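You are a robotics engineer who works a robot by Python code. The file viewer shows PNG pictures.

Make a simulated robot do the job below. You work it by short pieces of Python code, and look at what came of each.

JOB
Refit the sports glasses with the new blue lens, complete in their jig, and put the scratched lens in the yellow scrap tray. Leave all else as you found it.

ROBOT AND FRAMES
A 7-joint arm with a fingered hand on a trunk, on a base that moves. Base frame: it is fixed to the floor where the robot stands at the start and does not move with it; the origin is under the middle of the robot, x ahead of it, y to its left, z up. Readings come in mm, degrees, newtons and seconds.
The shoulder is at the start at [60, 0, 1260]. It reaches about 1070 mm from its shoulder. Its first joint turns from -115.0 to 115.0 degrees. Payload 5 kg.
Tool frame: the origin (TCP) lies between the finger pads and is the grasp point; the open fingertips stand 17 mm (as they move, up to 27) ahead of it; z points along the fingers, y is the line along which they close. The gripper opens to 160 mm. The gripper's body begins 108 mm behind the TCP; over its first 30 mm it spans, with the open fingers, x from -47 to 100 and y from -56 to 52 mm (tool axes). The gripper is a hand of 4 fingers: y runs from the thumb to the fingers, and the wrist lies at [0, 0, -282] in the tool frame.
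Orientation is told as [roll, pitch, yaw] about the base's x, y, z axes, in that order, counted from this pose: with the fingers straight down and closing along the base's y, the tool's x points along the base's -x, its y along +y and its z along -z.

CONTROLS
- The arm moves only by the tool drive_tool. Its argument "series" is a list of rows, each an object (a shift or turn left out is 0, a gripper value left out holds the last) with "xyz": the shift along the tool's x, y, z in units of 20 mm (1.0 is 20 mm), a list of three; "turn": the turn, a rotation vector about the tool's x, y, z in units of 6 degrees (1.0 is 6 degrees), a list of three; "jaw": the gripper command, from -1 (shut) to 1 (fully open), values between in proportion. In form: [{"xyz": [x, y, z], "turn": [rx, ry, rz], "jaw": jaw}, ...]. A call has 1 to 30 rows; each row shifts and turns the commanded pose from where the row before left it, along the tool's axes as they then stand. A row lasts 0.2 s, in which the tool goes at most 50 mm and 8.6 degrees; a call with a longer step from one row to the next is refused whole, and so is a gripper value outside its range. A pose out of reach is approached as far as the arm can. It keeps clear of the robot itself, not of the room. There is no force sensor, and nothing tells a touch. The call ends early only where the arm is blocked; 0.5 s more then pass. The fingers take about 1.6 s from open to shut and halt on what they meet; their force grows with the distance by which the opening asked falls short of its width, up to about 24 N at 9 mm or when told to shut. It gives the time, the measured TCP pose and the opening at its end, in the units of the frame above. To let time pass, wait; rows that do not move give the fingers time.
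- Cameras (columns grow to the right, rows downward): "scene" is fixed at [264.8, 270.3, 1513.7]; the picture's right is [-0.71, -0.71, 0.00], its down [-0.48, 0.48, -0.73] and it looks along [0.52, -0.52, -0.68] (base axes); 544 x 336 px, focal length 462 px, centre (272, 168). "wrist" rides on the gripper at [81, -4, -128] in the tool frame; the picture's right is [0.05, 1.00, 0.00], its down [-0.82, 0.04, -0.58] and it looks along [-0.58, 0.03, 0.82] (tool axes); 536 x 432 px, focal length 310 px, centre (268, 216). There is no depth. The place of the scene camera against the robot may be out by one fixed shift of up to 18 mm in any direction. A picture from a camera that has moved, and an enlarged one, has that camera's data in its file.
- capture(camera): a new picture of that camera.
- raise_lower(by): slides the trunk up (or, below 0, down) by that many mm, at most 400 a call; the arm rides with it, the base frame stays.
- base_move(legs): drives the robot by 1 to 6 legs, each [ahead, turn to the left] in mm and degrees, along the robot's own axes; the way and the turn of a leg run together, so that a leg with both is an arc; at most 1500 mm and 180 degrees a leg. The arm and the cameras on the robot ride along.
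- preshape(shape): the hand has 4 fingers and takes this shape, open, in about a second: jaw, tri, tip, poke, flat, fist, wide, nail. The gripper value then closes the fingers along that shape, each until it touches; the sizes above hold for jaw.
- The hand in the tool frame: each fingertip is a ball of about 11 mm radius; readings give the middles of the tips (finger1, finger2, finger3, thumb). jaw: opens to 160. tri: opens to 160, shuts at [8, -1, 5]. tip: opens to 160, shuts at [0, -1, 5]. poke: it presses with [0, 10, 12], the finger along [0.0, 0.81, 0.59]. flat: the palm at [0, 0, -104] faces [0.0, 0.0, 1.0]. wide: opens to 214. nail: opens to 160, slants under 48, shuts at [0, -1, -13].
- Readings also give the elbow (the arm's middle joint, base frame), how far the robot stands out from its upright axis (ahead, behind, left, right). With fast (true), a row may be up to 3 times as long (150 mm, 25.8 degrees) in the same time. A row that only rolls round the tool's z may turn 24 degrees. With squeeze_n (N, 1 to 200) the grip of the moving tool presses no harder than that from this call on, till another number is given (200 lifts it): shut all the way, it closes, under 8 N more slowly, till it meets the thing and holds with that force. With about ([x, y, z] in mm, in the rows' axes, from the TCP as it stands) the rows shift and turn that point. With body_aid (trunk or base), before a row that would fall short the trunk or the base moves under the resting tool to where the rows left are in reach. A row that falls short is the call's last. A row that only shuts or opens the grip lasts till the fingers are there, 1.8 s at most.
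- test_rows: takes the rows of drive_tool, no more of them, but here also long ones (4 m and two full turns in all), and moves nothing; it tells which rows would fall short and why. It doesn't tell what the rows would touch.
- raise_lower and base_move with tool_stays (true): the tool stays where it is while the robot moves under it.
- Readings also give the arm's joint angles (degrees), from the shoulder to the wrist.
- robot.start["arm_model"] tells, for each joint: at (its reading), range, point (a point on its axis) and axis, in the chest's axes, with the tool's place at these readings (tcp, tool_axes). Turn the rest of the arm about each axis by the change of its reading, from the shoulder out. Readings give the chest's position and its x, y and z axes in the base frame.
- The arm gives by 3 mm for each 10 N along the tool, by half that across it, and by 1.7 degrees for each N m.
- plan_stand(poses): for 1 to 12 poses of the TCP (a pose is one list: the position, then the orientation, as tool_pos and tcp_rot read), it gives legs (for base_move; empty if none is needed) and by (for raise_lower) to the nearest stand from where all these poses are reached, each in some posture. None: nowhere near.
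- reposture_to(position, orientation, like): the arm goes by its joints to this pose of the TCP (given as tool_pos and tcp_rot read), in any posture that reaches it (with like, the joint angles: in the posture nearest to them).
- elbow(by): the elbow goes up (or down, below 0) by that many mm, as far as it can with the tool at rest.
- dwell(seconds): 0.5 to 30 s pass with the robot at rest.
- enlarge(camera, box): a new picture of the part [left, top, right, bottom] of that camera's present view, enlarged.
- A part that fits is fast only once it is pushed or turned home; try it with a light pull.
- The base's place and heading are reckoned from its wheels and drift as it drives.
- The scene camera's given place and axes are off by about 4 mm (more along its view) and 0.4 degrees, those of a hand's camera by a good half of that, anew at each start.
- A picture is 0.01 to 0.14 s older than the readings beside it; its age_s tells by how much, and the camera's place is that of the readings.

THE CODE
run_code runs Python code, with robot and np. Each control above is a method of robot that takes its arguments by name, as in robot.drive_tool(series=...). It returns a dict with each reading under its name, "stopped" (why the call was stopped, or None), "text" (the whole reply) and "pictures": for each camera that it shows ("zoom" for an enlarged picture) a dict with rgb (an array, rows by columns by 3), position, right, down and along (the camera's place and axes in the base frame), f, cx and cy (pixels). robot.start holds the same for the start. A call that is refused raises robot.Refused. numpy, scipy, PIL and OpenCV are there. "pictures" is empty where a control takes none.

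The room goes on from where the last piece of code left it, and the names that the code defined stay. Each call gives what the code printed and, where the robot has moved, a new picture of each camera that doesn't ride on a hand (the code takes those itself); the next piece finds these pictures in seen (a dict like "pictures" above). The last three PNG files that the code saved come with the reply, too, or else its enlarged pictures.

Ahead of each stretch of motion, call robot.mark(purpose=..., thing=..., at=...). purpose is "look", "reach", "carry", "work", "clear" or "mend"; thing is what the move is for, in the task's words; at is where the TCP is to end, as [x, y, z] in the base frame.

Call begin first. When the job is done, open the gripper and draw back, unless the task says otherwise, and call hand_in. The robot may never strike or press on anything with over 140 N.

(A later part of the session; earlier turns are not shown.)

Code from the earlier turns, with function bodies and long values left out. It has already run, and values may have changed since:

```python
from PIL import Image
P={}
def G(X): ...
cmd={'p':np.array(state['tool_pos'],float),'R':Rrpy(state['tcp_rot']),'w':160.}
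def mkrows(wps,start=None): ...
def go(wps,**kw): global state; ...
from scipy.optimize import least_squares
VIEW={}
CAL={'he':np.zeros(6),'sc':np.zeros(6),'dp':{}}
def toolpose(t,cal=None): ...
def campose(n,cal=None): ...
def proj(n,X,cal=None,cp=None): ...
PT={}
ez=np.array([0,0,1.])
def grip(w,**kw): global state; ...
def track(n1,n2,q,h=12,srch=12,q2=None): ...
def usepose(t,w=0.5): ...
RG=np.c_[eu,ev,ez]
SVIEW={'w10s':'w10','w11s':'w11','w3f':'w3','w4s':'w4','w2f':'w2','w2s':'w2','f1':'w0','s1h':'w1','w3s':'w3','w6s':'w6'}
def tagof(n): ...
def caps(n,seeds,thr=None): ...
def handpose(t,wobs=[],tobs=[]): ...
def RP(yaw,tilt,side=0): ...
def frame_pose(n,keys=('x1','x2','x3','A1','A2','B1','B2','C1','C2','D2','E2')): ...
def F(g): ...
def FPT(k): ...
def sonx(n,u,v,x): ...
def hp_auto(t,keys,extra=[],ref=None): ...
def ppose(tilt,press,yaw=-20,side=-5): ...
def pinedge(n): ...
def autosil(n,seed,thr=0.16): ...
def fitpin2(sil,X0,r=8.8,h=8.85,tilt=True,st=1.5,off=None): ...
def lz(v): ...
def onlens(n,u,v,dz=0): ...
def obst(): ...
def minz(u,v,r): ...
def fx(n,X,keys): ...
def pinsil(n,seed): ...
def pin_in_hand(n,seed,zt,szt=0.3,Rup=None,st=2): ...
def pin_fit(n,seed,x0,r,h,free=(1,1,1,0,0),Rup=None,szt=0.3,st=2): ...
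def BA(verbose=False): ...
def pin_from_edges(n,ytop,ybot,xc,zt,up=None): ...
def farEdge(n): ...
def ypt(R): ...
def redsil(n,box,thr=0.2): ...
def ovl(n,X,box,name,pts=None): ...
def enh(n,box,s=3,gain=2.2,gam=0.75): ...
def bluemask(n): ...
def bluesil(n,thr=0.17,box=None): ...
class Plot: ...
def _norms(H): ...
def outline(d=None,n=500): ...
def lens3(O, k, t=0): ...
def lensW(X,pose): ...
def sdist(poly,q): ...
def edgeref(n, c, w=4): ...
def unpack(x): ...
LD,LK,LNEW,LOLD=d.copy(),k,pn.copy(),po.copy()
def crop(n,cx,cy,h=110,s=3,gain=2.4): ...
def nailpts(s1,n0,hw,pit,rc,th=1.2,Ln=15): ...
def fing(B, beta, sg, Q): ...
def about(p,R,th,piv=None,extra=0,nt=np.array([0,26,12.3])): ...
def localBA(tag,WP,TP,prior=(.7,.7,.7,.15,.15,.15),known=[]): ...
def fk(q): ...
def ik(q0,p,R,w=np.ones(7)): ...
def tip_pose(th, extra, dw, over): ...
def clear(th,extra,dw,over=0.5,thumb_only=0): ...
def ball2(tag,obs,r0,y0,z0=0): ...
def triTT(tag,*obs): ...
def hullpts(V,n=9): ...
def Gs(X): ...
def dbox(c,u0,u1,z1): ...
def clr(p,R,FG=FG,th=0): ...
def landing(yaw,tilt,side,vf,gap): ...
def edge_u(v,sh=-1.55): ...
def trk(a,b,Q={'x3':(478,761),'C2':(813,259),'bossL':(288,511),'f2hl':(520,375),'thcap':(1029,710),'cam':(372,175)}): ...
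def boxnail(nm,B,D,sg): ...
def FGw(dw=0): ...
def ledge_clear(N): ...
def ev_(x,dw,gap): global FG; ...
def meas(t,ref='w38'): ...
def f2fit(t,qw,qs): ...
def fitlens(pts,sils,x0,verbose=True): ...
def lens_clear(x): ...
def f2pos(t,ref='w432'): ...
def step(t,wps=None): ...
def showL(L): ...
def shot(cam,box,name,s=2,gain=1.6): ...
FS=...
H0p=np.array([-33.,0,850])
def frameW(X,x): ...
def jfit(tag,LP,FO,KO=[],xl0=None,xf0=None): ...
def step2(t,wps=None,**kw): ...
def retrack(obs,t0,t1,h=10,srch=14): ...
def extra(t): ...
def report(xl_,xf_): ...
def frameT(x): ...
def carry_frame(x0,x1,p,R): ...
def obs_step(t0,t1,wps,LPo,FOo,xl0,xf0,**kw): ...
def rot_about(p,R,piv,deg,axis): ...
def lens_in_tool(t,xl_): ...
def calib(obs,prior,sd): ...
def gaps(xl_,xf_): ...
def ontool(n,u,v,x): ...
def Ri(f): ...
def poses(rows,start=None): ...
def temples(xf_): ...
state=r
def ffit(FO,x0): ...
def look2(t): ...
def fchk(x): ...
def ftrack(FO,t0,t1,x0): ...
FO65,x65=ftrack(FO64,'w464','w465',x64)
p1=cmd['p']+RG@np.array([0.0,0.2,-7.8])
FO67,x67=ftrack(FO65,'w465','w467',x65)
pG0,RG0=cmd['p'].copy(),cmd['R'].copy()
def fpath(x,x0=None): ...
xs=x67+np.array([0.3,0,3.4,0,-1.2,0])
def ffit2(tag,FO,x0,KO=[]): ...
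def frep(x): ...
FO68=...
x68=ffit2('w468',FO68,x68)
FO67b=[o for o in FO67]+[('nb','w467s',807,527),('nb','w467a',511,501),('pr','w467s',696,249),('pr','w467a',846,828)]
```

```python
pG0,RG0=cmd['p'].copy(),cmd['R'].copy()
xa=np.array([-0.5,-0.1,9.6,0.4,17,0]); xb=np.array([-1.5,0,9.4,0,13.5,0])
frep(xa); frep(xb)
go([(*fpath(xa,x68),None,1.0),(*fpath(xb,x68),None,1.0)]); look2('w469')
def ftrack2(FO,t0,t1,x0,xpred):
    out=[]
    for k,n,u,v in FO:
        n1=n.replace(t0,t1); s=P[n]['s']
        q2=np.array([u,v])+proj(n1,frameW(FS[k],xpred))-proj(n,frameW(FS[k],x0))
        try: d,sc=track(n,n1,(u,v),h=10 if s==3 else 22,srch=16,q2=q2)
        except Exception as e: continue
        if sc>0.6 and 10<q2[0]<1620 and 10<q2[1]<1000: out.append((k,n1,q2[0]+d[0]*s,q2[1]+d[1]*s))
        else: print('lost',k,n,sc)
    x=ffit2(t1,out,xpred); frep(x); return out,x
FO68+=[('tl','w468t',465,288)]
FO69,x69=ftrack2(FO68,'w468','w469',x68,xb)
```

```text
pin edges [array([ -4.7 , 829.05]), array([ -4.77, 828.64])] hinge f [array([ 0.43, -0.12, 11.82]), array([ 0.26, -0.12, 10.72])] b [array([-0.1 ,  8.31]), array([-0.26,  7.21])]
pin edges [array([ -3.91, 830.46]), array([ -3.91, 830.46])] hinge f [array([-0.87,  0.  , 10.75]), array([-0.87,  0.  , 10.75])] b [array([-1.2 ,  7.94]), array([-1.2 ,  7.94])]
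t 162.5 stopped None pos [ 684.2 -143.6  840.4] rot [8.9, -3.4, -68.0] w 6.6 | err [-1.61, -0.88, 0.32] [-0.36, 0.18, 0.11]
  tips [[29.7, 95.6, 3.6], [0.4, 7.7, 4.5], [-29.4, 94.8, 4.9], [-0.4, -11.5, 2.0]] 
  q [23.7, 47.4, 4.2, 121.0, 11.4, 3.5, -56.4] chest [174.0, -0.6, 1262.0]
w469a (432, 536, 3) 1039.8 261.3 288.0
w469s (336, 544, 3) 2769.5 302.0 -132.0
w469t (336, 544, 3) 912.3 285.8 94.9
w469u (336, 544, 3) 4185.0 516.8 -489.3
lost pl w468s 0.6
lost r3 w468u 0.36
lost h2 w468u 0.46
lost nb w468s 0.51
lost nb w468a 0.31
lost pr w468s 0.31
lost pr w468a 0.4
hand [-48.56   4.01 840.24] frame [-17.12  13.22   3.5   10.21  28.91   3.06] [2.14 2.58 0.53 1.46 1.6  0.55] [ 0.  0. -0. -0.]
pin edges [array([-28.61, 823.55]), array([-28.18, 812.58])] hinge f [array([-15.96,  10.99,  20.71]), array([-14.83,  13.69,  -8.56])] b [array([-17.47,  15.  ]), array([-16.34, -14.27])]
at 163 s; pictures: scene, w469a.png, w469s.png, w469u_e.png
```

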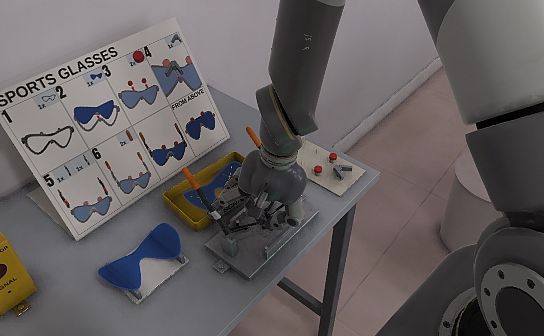

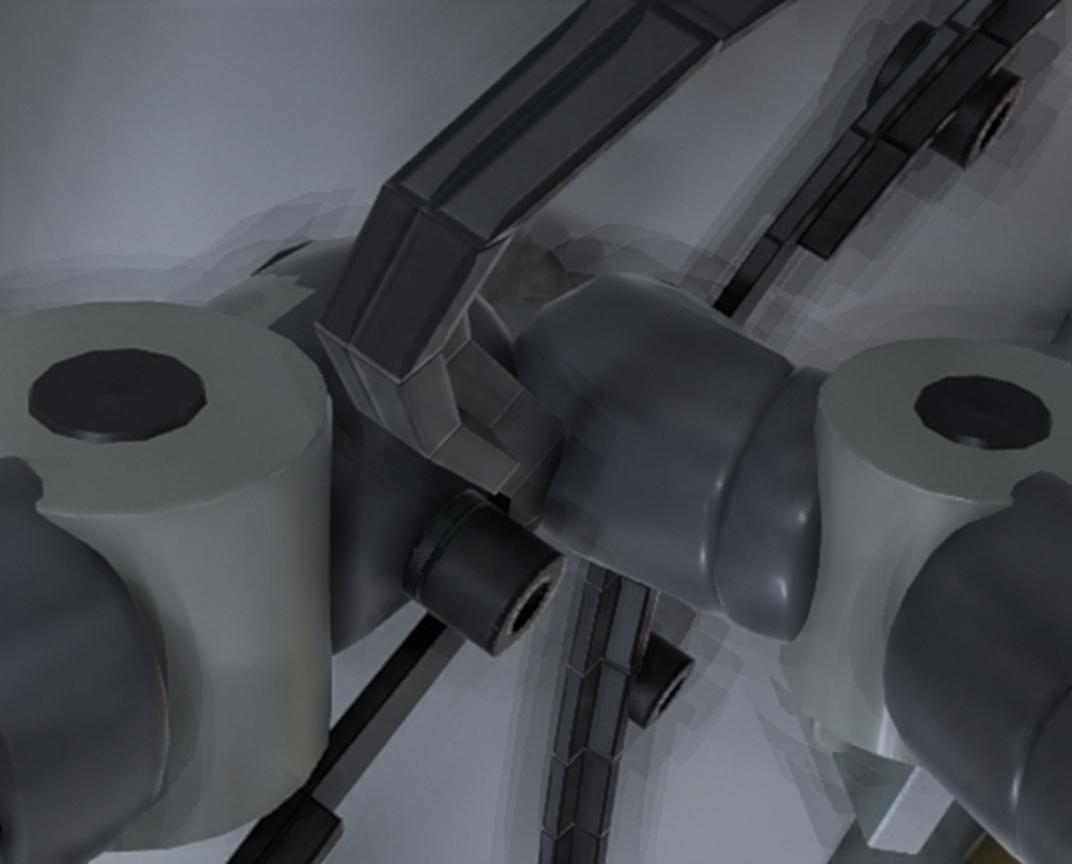

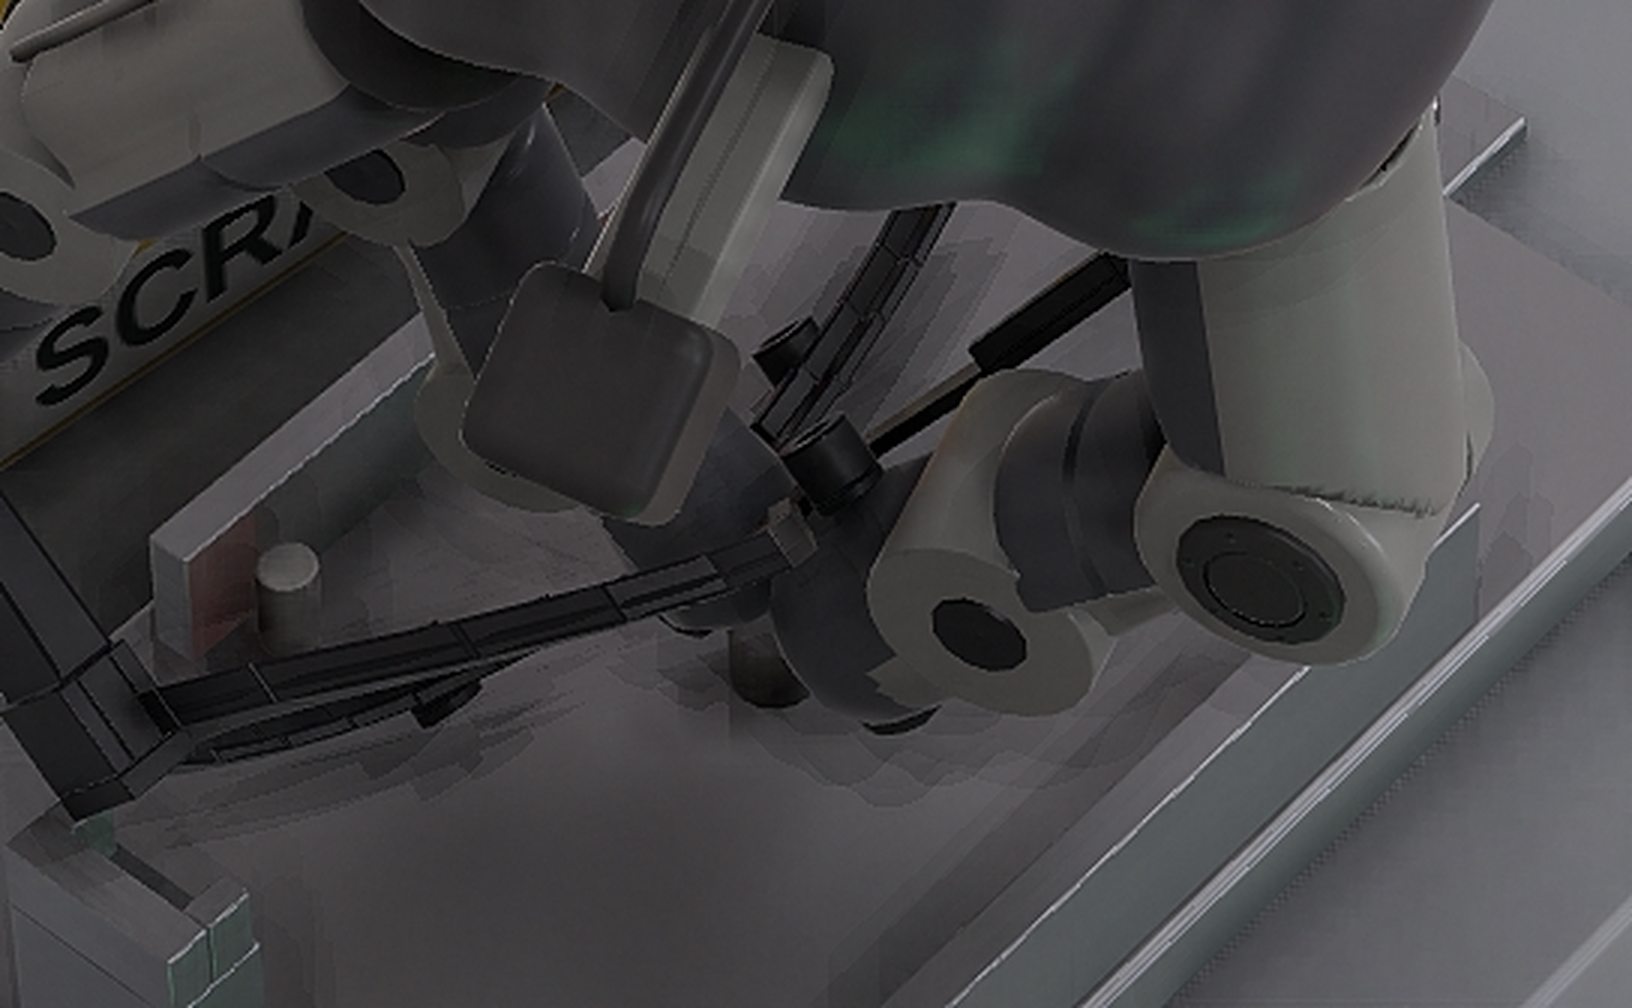

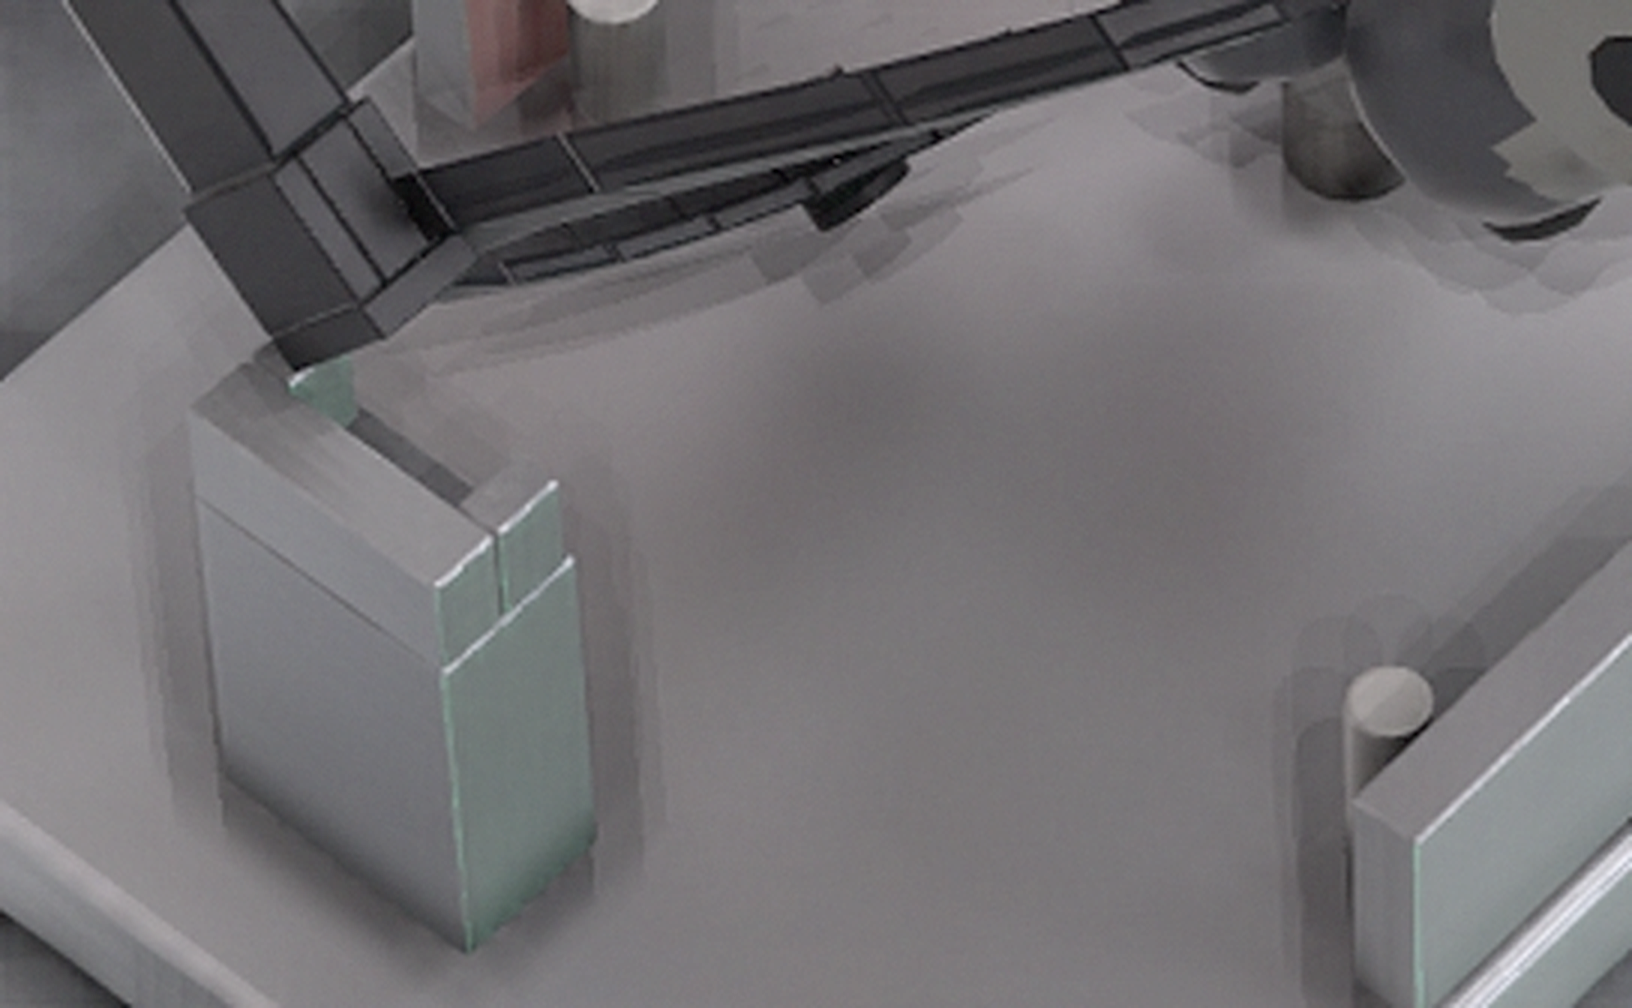

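```python
import inspect
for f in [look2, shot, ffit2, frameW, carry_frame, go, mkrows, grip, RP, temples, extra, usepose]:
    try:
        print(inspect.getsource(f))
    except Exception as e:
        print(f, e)
print(FS)
print(state())
```

```text
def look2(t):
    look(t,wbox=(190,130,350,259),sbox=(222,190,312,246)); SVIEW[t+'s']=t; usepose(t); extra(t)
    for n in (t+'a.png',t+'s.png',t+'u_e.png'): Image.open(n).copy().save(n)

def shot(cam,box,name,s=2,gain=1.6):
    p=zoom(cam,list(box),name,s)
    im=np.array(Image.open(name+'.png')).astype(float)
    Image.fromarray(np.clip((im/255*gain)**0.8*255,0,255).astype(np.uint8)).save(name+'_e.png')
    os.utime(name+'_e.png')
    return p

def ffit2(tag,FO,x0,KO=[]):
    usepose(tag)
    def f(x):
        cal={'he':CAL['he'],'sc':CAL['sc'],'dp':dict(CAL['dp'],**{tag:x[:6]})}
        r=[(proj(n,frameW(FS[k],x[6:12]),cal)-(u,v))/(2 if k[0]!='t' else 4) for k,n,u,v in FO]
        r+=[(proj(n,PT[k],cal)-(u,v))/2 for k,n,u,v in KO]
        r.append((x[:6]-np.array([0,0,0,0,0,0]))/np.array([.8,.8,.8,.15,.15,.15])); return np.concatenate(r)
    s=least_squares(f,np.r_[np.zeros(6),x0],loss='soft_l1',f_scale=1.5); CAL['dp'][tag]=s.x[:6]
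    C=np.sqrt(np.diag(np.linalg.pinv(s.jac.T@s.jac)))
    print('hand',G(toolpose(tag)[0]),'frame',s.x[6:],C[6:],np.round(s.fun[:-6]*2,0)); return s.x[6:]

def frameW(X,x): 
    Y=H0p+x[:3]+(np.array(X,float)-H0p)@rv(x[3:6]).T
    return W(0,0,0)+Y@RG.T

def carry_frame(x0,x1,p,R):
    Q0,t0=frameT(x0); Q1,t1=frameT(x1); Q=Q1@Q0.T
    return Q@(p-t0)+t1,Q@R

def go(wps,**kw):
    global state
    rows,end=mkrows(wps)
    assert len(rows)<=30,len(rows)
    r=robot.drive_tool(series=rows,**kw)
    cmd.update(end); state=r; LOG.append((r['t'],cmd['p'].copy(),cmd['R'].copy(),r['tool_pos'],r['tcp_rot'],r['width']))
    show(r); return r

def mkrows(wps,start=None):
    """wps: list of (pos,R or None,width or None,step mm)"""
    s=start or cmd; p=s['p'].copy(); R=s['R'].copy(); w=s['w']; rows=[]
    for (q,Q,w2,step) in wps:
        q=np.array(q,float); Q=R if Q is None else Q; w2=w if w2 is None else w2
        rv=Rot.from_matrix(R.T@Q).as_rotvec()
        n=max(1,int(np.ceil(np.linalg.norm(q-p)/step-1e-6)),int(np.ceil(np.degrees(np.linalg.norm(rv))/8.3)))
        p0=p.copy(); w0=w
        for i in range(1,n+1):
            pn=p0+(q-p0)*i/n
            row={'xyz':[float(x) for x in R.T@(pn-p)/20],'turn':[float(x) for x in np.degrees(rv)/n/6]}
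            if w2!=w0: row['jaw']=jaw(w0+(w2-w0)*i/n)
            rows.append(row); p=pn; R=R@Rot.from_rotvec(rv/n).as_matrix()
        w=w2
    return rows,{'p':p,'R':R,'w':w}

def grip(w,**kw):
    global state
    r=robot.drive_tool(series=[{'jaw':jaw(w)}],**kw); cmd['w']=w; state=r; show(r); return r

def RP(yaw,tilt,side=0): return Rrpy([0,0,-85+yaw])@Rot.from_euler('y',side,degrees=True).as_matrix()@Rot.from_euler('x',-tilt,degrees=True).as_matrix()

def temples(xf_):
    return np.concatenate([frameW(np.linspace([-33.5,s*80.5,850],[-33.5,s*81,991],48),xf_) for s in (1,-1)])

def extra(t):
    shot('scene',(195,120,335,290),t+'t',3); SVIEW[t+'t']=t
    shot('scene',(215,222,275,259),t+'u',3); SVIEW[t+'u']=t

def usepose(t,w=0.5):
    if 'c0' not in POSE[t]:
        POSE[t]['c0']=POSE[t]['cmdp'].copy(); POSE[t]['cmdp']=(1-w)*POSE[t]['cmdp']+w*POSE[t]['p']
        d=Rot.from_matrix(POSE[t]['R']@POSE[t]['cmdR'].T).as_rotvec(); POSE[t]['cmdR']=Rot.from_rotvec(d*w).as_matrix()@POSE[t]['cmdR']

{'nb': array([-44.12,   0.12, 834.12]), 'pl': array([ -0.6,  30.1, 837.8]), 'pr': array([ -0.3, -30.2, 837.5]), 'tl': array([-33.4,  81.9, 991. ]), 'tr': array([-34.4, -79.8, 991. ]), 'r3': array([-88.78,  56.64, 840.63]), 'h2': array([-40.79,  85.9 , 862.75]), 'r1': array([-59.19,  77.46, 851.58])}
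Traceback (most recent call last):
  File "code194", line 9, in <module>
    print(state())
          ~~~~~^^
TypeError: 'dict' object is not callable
at 163 s; pictures: none, as the robot has not moved
```

```python
print({k:v for k,v in state.items() if k not in('pictures','text')})
look2('w470')
import glob
print(glob.glob('w470*'))
```

```text
{'stopped': None, 't': 162.5, 'tool_pos': [684.2, -143.6, 840.4], 'tcp_rot': [8.9, -3.4, -68.0], 'width': 6.6, 'shape': 'tip', 'fingertips': [[29.7, 95.6, 3.6], [0.4, 7.7, 4.5], [-29.4, 94.8, 4.9], [-0.4, -11.5, 2.0]], 'joint angles': [23.7, 47.4, 4.2, 121.0, 11.4, 3.5, -56.4], 'elbow': [521.8, -126.0, 1492.4], "joints allow a turn about the tool's z of": [300.0, -200.0], 'trunk travel left (down, up)': [-869.0, 121.0], 'robot x, y, heading': [171.5, -2.8, 0.2], 'stands out': [626.0, 302.0, 345.0, 345.0], 'chest position': [174.0, -0.6, 1262.0], 'chest axes': [[1.0, 0.0019, -0.0002], [-0.0019, 1.0, -0.0003], [0.0002, 0.0003, 1.0]]}
w470a (432, 536, 3) 1039.8 261.3 288.0
w470s (336, 544, 3) 2769.5 302.0 -132.0
w470t (336, 544, 3) 912.3 285.8 94.9
w470u (336, 544, 3) 4185.0 516.8 -489.3
['w470.png', 'w470u.png', 'w470u_e.png', 'w470a.png', 'w470t_e.png', 'w470s.png', 'w470t.png']
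at 163 s; pictures: w470a.png, w470s.png, w470u_e.png
```

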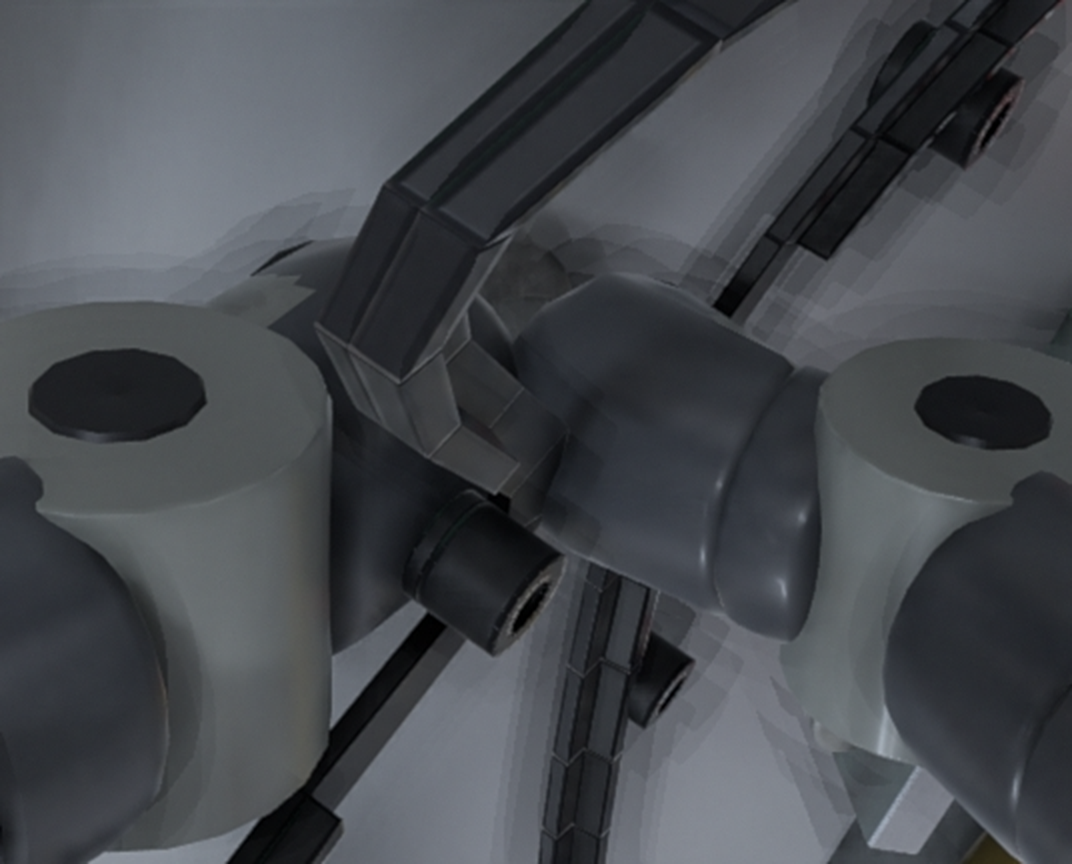

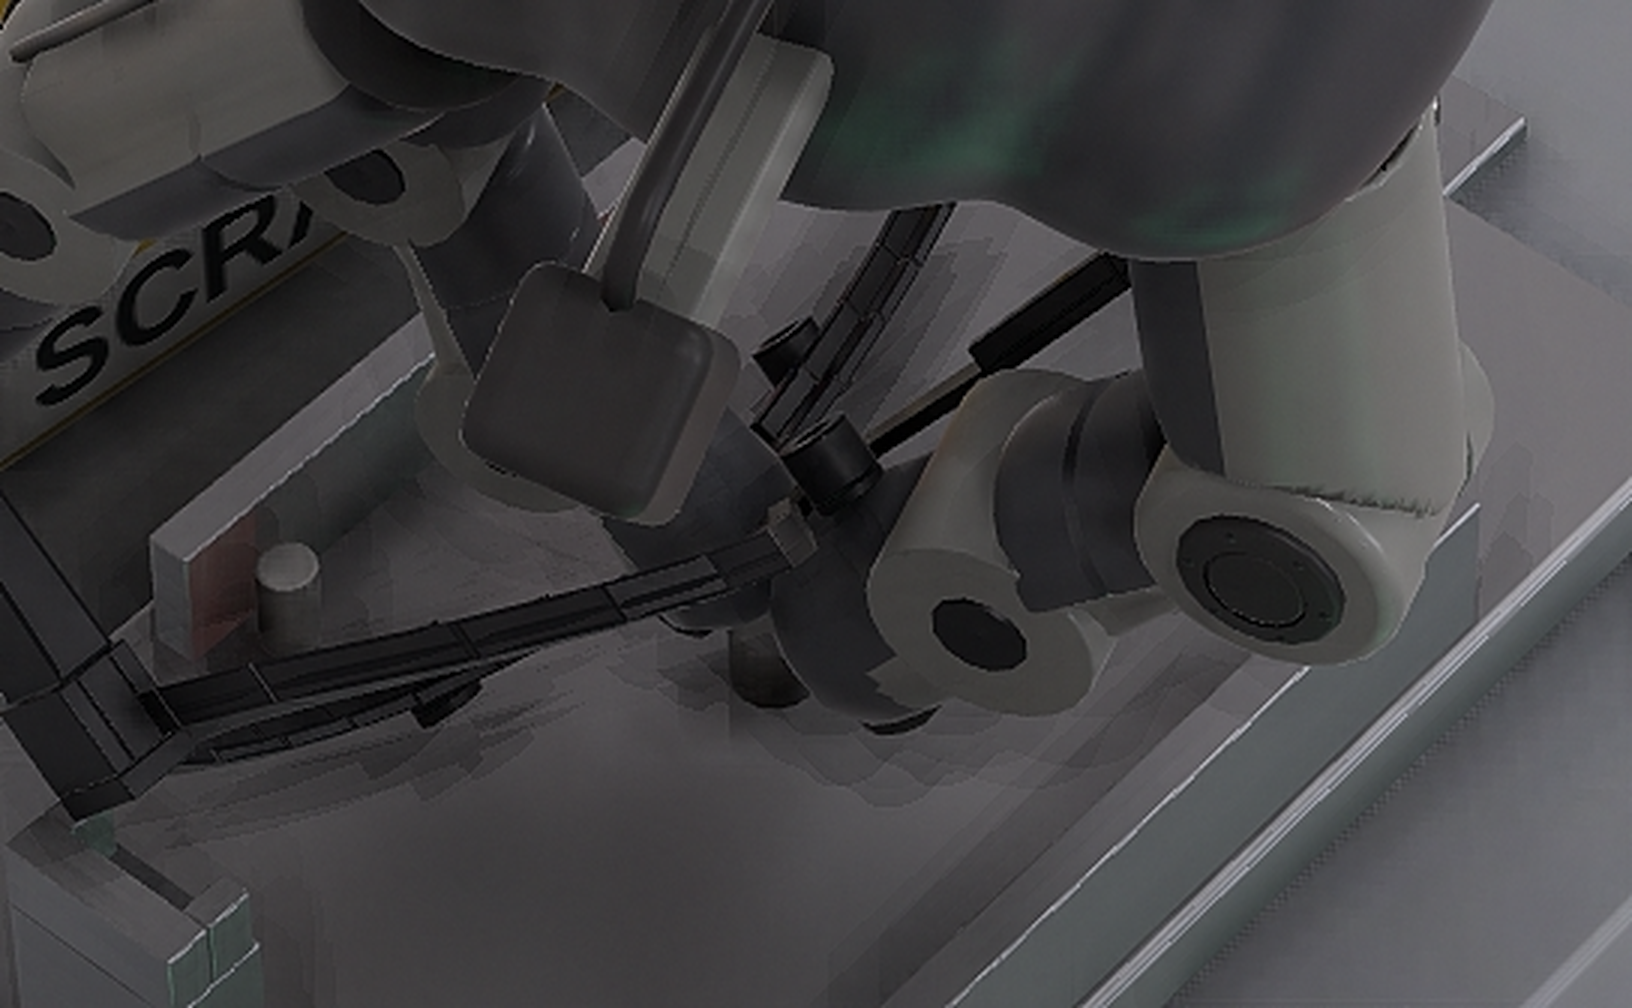

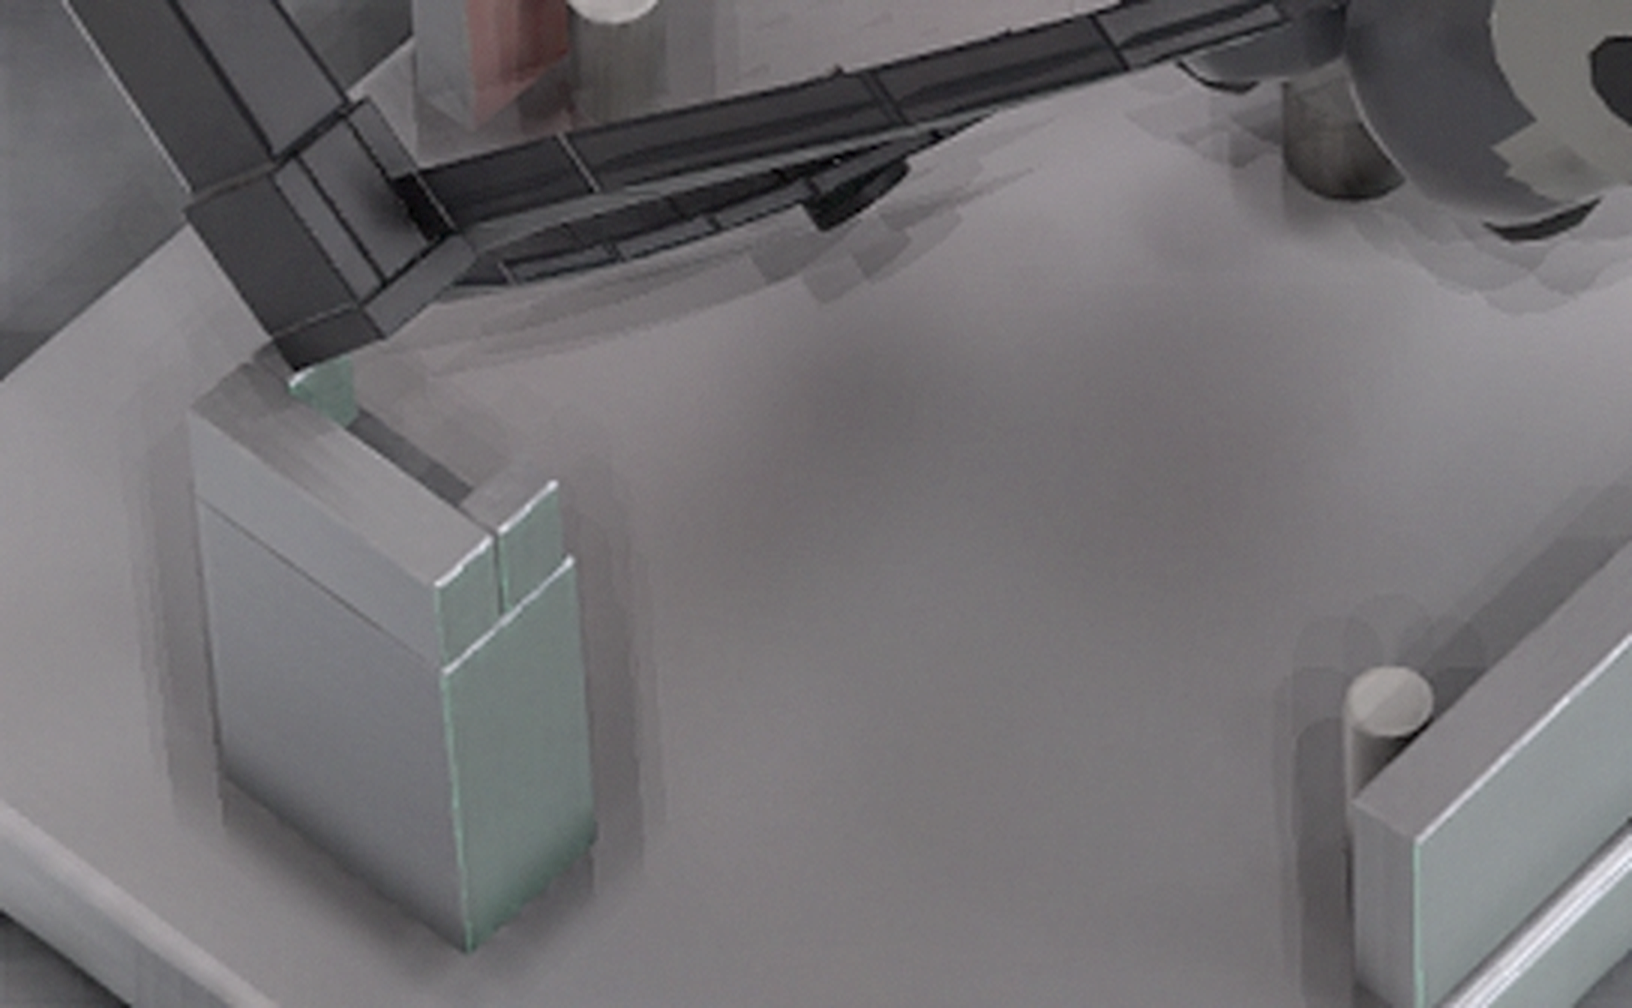

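View w470t_e.png

```text
The path w470t_e.png is not an absolute path, it should start with `/`. Maybe you meant /w470t_e.png?
```

```python
import os
print(os.getcwd())
shot('wrist',(0,0,536,432),'w470f',3); VIEW['w470f']='w470'
shot('scene',(120,60,440,258),'w470g',3); SVIEW['w470g']='w470'
for n in ('w470t_e.png','w470f_e.png','w470g_e.png'): Image.open(n).copy().save(n)
```

```text
/workdir/runs/start0
w470f (432, 536, 3) 310.5 268.0 216.0
w470g (336, 544, 3) 783.3 258.4 183.3
at 163 s; pictures: w470t_e.png, w470f_e.png, w470g_e.png
```

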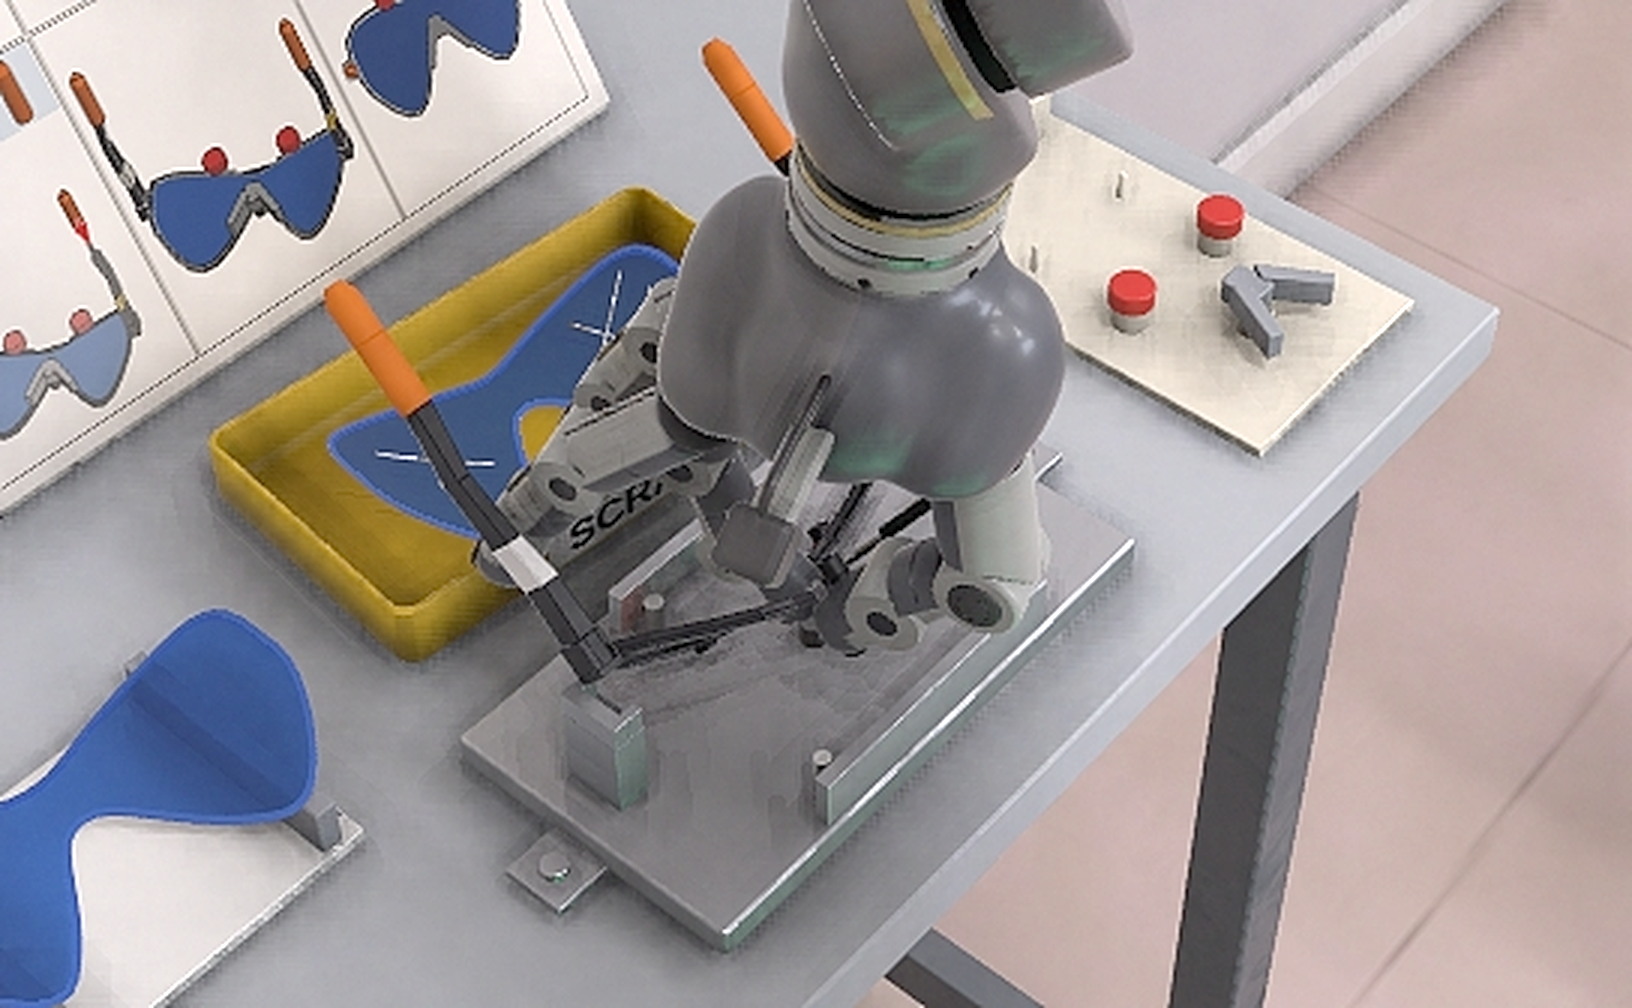

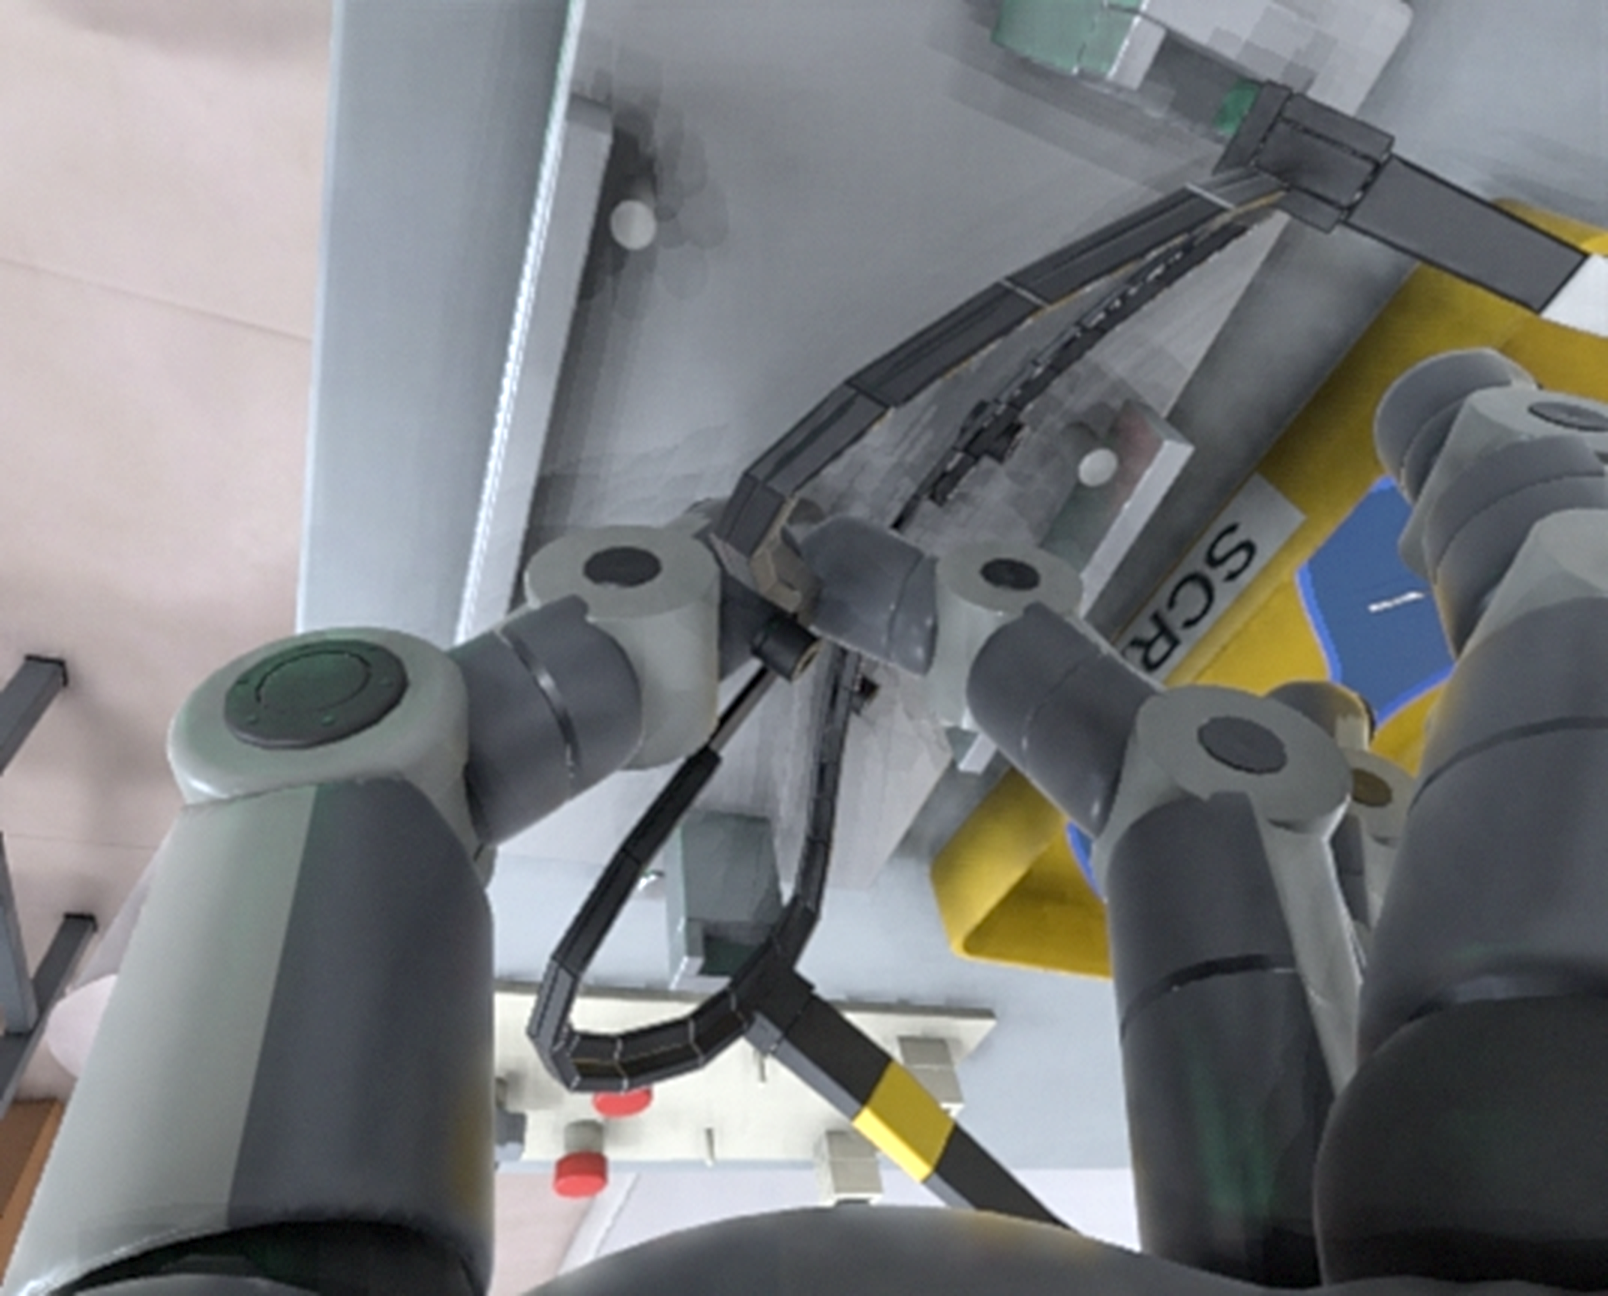

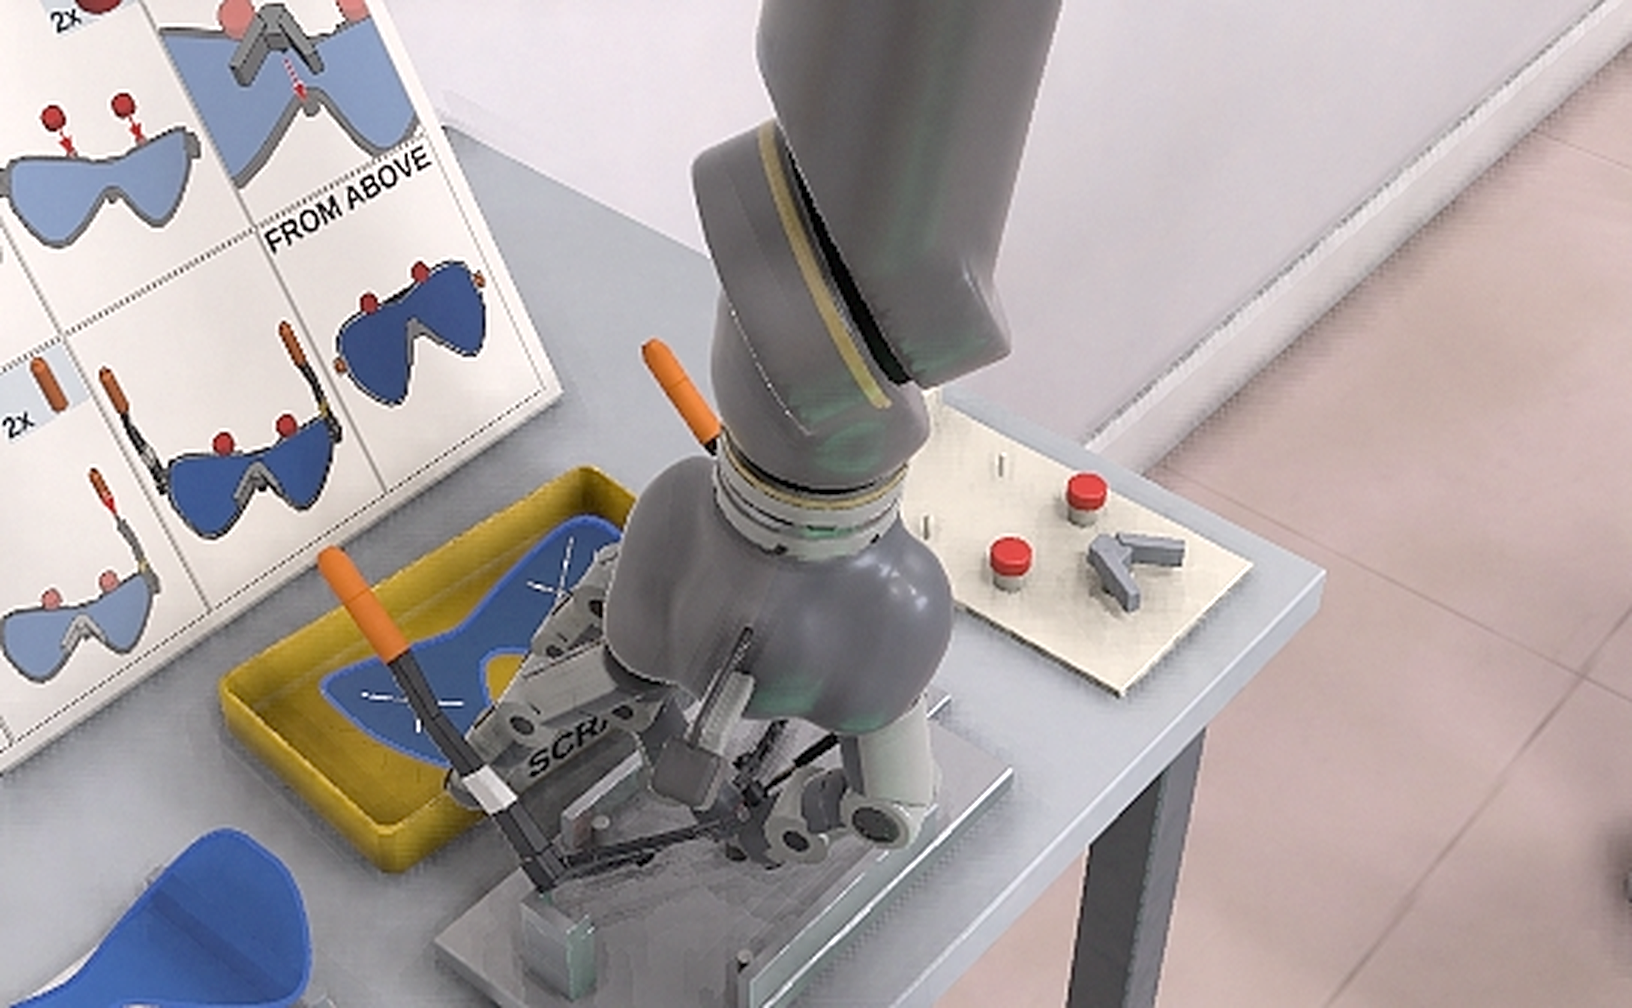

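```python
FO=[('nb','w470a',533,603),('nb','w470s',812,437),('pl','w470a',993,120),('pr','w470a',667,692),('pr','w470s',785,337),('tl','w470t',340,294),('tr','w470t',715,50)]
x70=ffit2('w470',FO,np.array([0,0,5,0,45,0.]))
frep(x70)
for k in FS: print(k,G(frameW(FS[k],x70)))
print('H0p',H0p)
p,R=toolpose('w470')
for n,c in (('f2',[0.4,7.7+6,1]),('thumb',[-0.4,-11.5-3.5,-1])): print(n,G(p+R@np.array(c)))
print(G(p),G(cmd['p']),ypt(R),ypt(cmd['R']))
print(LD,LK)
```

```text
hand [-48.32   3.32 840.55] frame [ 2.75 -0.03 11.87  1.25 49.67 -0.9 ] [0.48 0.56 0.78 0.25 0.25 0.22] [-1. -1.  0. -1.  0.  1.  1.  1.  0.  2. -3. -3. -4. -1.]
pin edges [array([-21.95, 820.84]), array([-23.31, 820.08])] hinge f [array([ 8.2 , -0.07, 16.77]), array([ 4.58, -0.02, 14.72])] b [array([3.97, 7.62]), array([0.35, 5.57])]
nb [-49.54   0.55 860.08]
pl [-17.9   30.22 829.67]
pr [-19.3  -30.06 828.47]
tl [ 78.79  78.25 954.46]
tr [ 74.48 -83.4  953.15]
r3 [-72.2   57.11 899.06]
h2 [-23.63  85.55 877.16]
r1 [-44.24  77.5  883.86]
H0p [-33.   0. 850.]
f2 [-35.36   7.75 841.7 ]
thumb [-62.5   -1.5  839.18]
[-48.32   3.32 840.55] [-47.72   4.37 840.08] [16.9  9.1 -3.3] [16.9  9.2 -3.1]
[-0.29  0.06 -0.24 -0.37 -0.57 -0.72 -0.49 -0.64 -0.55 -0.55 -0.64 -0.82 -0.83 -0.34 -0.35  0.09 -0.02 -0.42 -0.48 -0.6  -0.6 ] 0.003986000800007943
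at 163 s; pictures: none, as the robot has not moved
```

```python
from PIL import ImageDraw
def fz(v): return 829.3+0.004*np.asarray(v)**2
OL=outline(LD)
def frame_lines():
    L=[]
    vs=np.linspace(-16,16,9)
    for u in (-15.3,-6.2):
        for dz in (0,-3.8): L.append(np.c_[u+0*vs,vs,fz(vs)+dz])
    for dz in (0,-3.8): L.append(np.array([[-38,-9.8,829.7+dz],[-33,0,829.3+dz],[-38,9.8,829.7+dz]]))
    a=np.linspace(0,2*np.pi,25)
    for z in (825.5,834.2): L.append(np.c_[-44.2+4.25*np.cos(a),0.1+4.25*np.sin(a),z+0*a])
    for s in (1,-1):
        for z in (829,837.7): L.append(np.c_[-0.5+4.25*np.cos(a),s*30.1+4.25*np.sin(a),z+0*a])
        L.append(np.array([[-39,s*86,852],[-27,s*86,852],[-27,s*76,852],[-39,s*76,852],[-39,s*86,852]]))
        L.append(np.array([[-33.5,s*80.5,852],[-33.8,s*81,991]]))
    L.append(np.c_[OL[:,0],OL[:,1],fz(OL[:,1])])
    return L
def ovl(n,x,balls=[],extraL=[],gain=2.0,out=None):
    im=np.array(Image.open(n+'.png').convert('RGB')).astype(float)
    im=Image.fromarray(np.clip((im/255*gain)**0.8*255,0,255).astype(np.uint8)); d=ImageDraw.Draw(im)
    if x is not None:
        for Lx in frame_lines():
            q=proj(n,frameW(Lx,x)); d.line([tuple(a) for a in q],fill=(0,255,0),width=1)
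    for Lx in extraL:
        q=proj(n,Lx); d.line([tuple(a) for a in q],fill=(0,255,255),width=1)
    c0,Rc=campose(n)
    for c,r in balls:
        dd=c-c0; dd/=np.linalg.norm(dd); e1=np.cross(dd,[0,0,1.]); e1/=np.linalg.norm(e1); e2=np.cross(dd,e1)
        a=np.linspace(0,2*np.pi,60); q=proj(n,c+r*(np.outer(np.cos(a),e1)+np.outer(np.sin(a),e2))); d.line([tuple(a) for a in q],fill=(255,255,0),width=1)
    im.save((out or n+'_o')+'.png')
p,R=toolpose('w470')
bl=[(p+R@np.array([0.4,13.0,1]),10.5),(p+R@np.array([-0.4,-15.8,-1]),12.5)]
for n in ('w470a','w470s','w470u'): ovl(n,x70,bl)
```

```text
at 163 s; pictures: w470a_o.png, w470s_o.png, w470u_o.png
```

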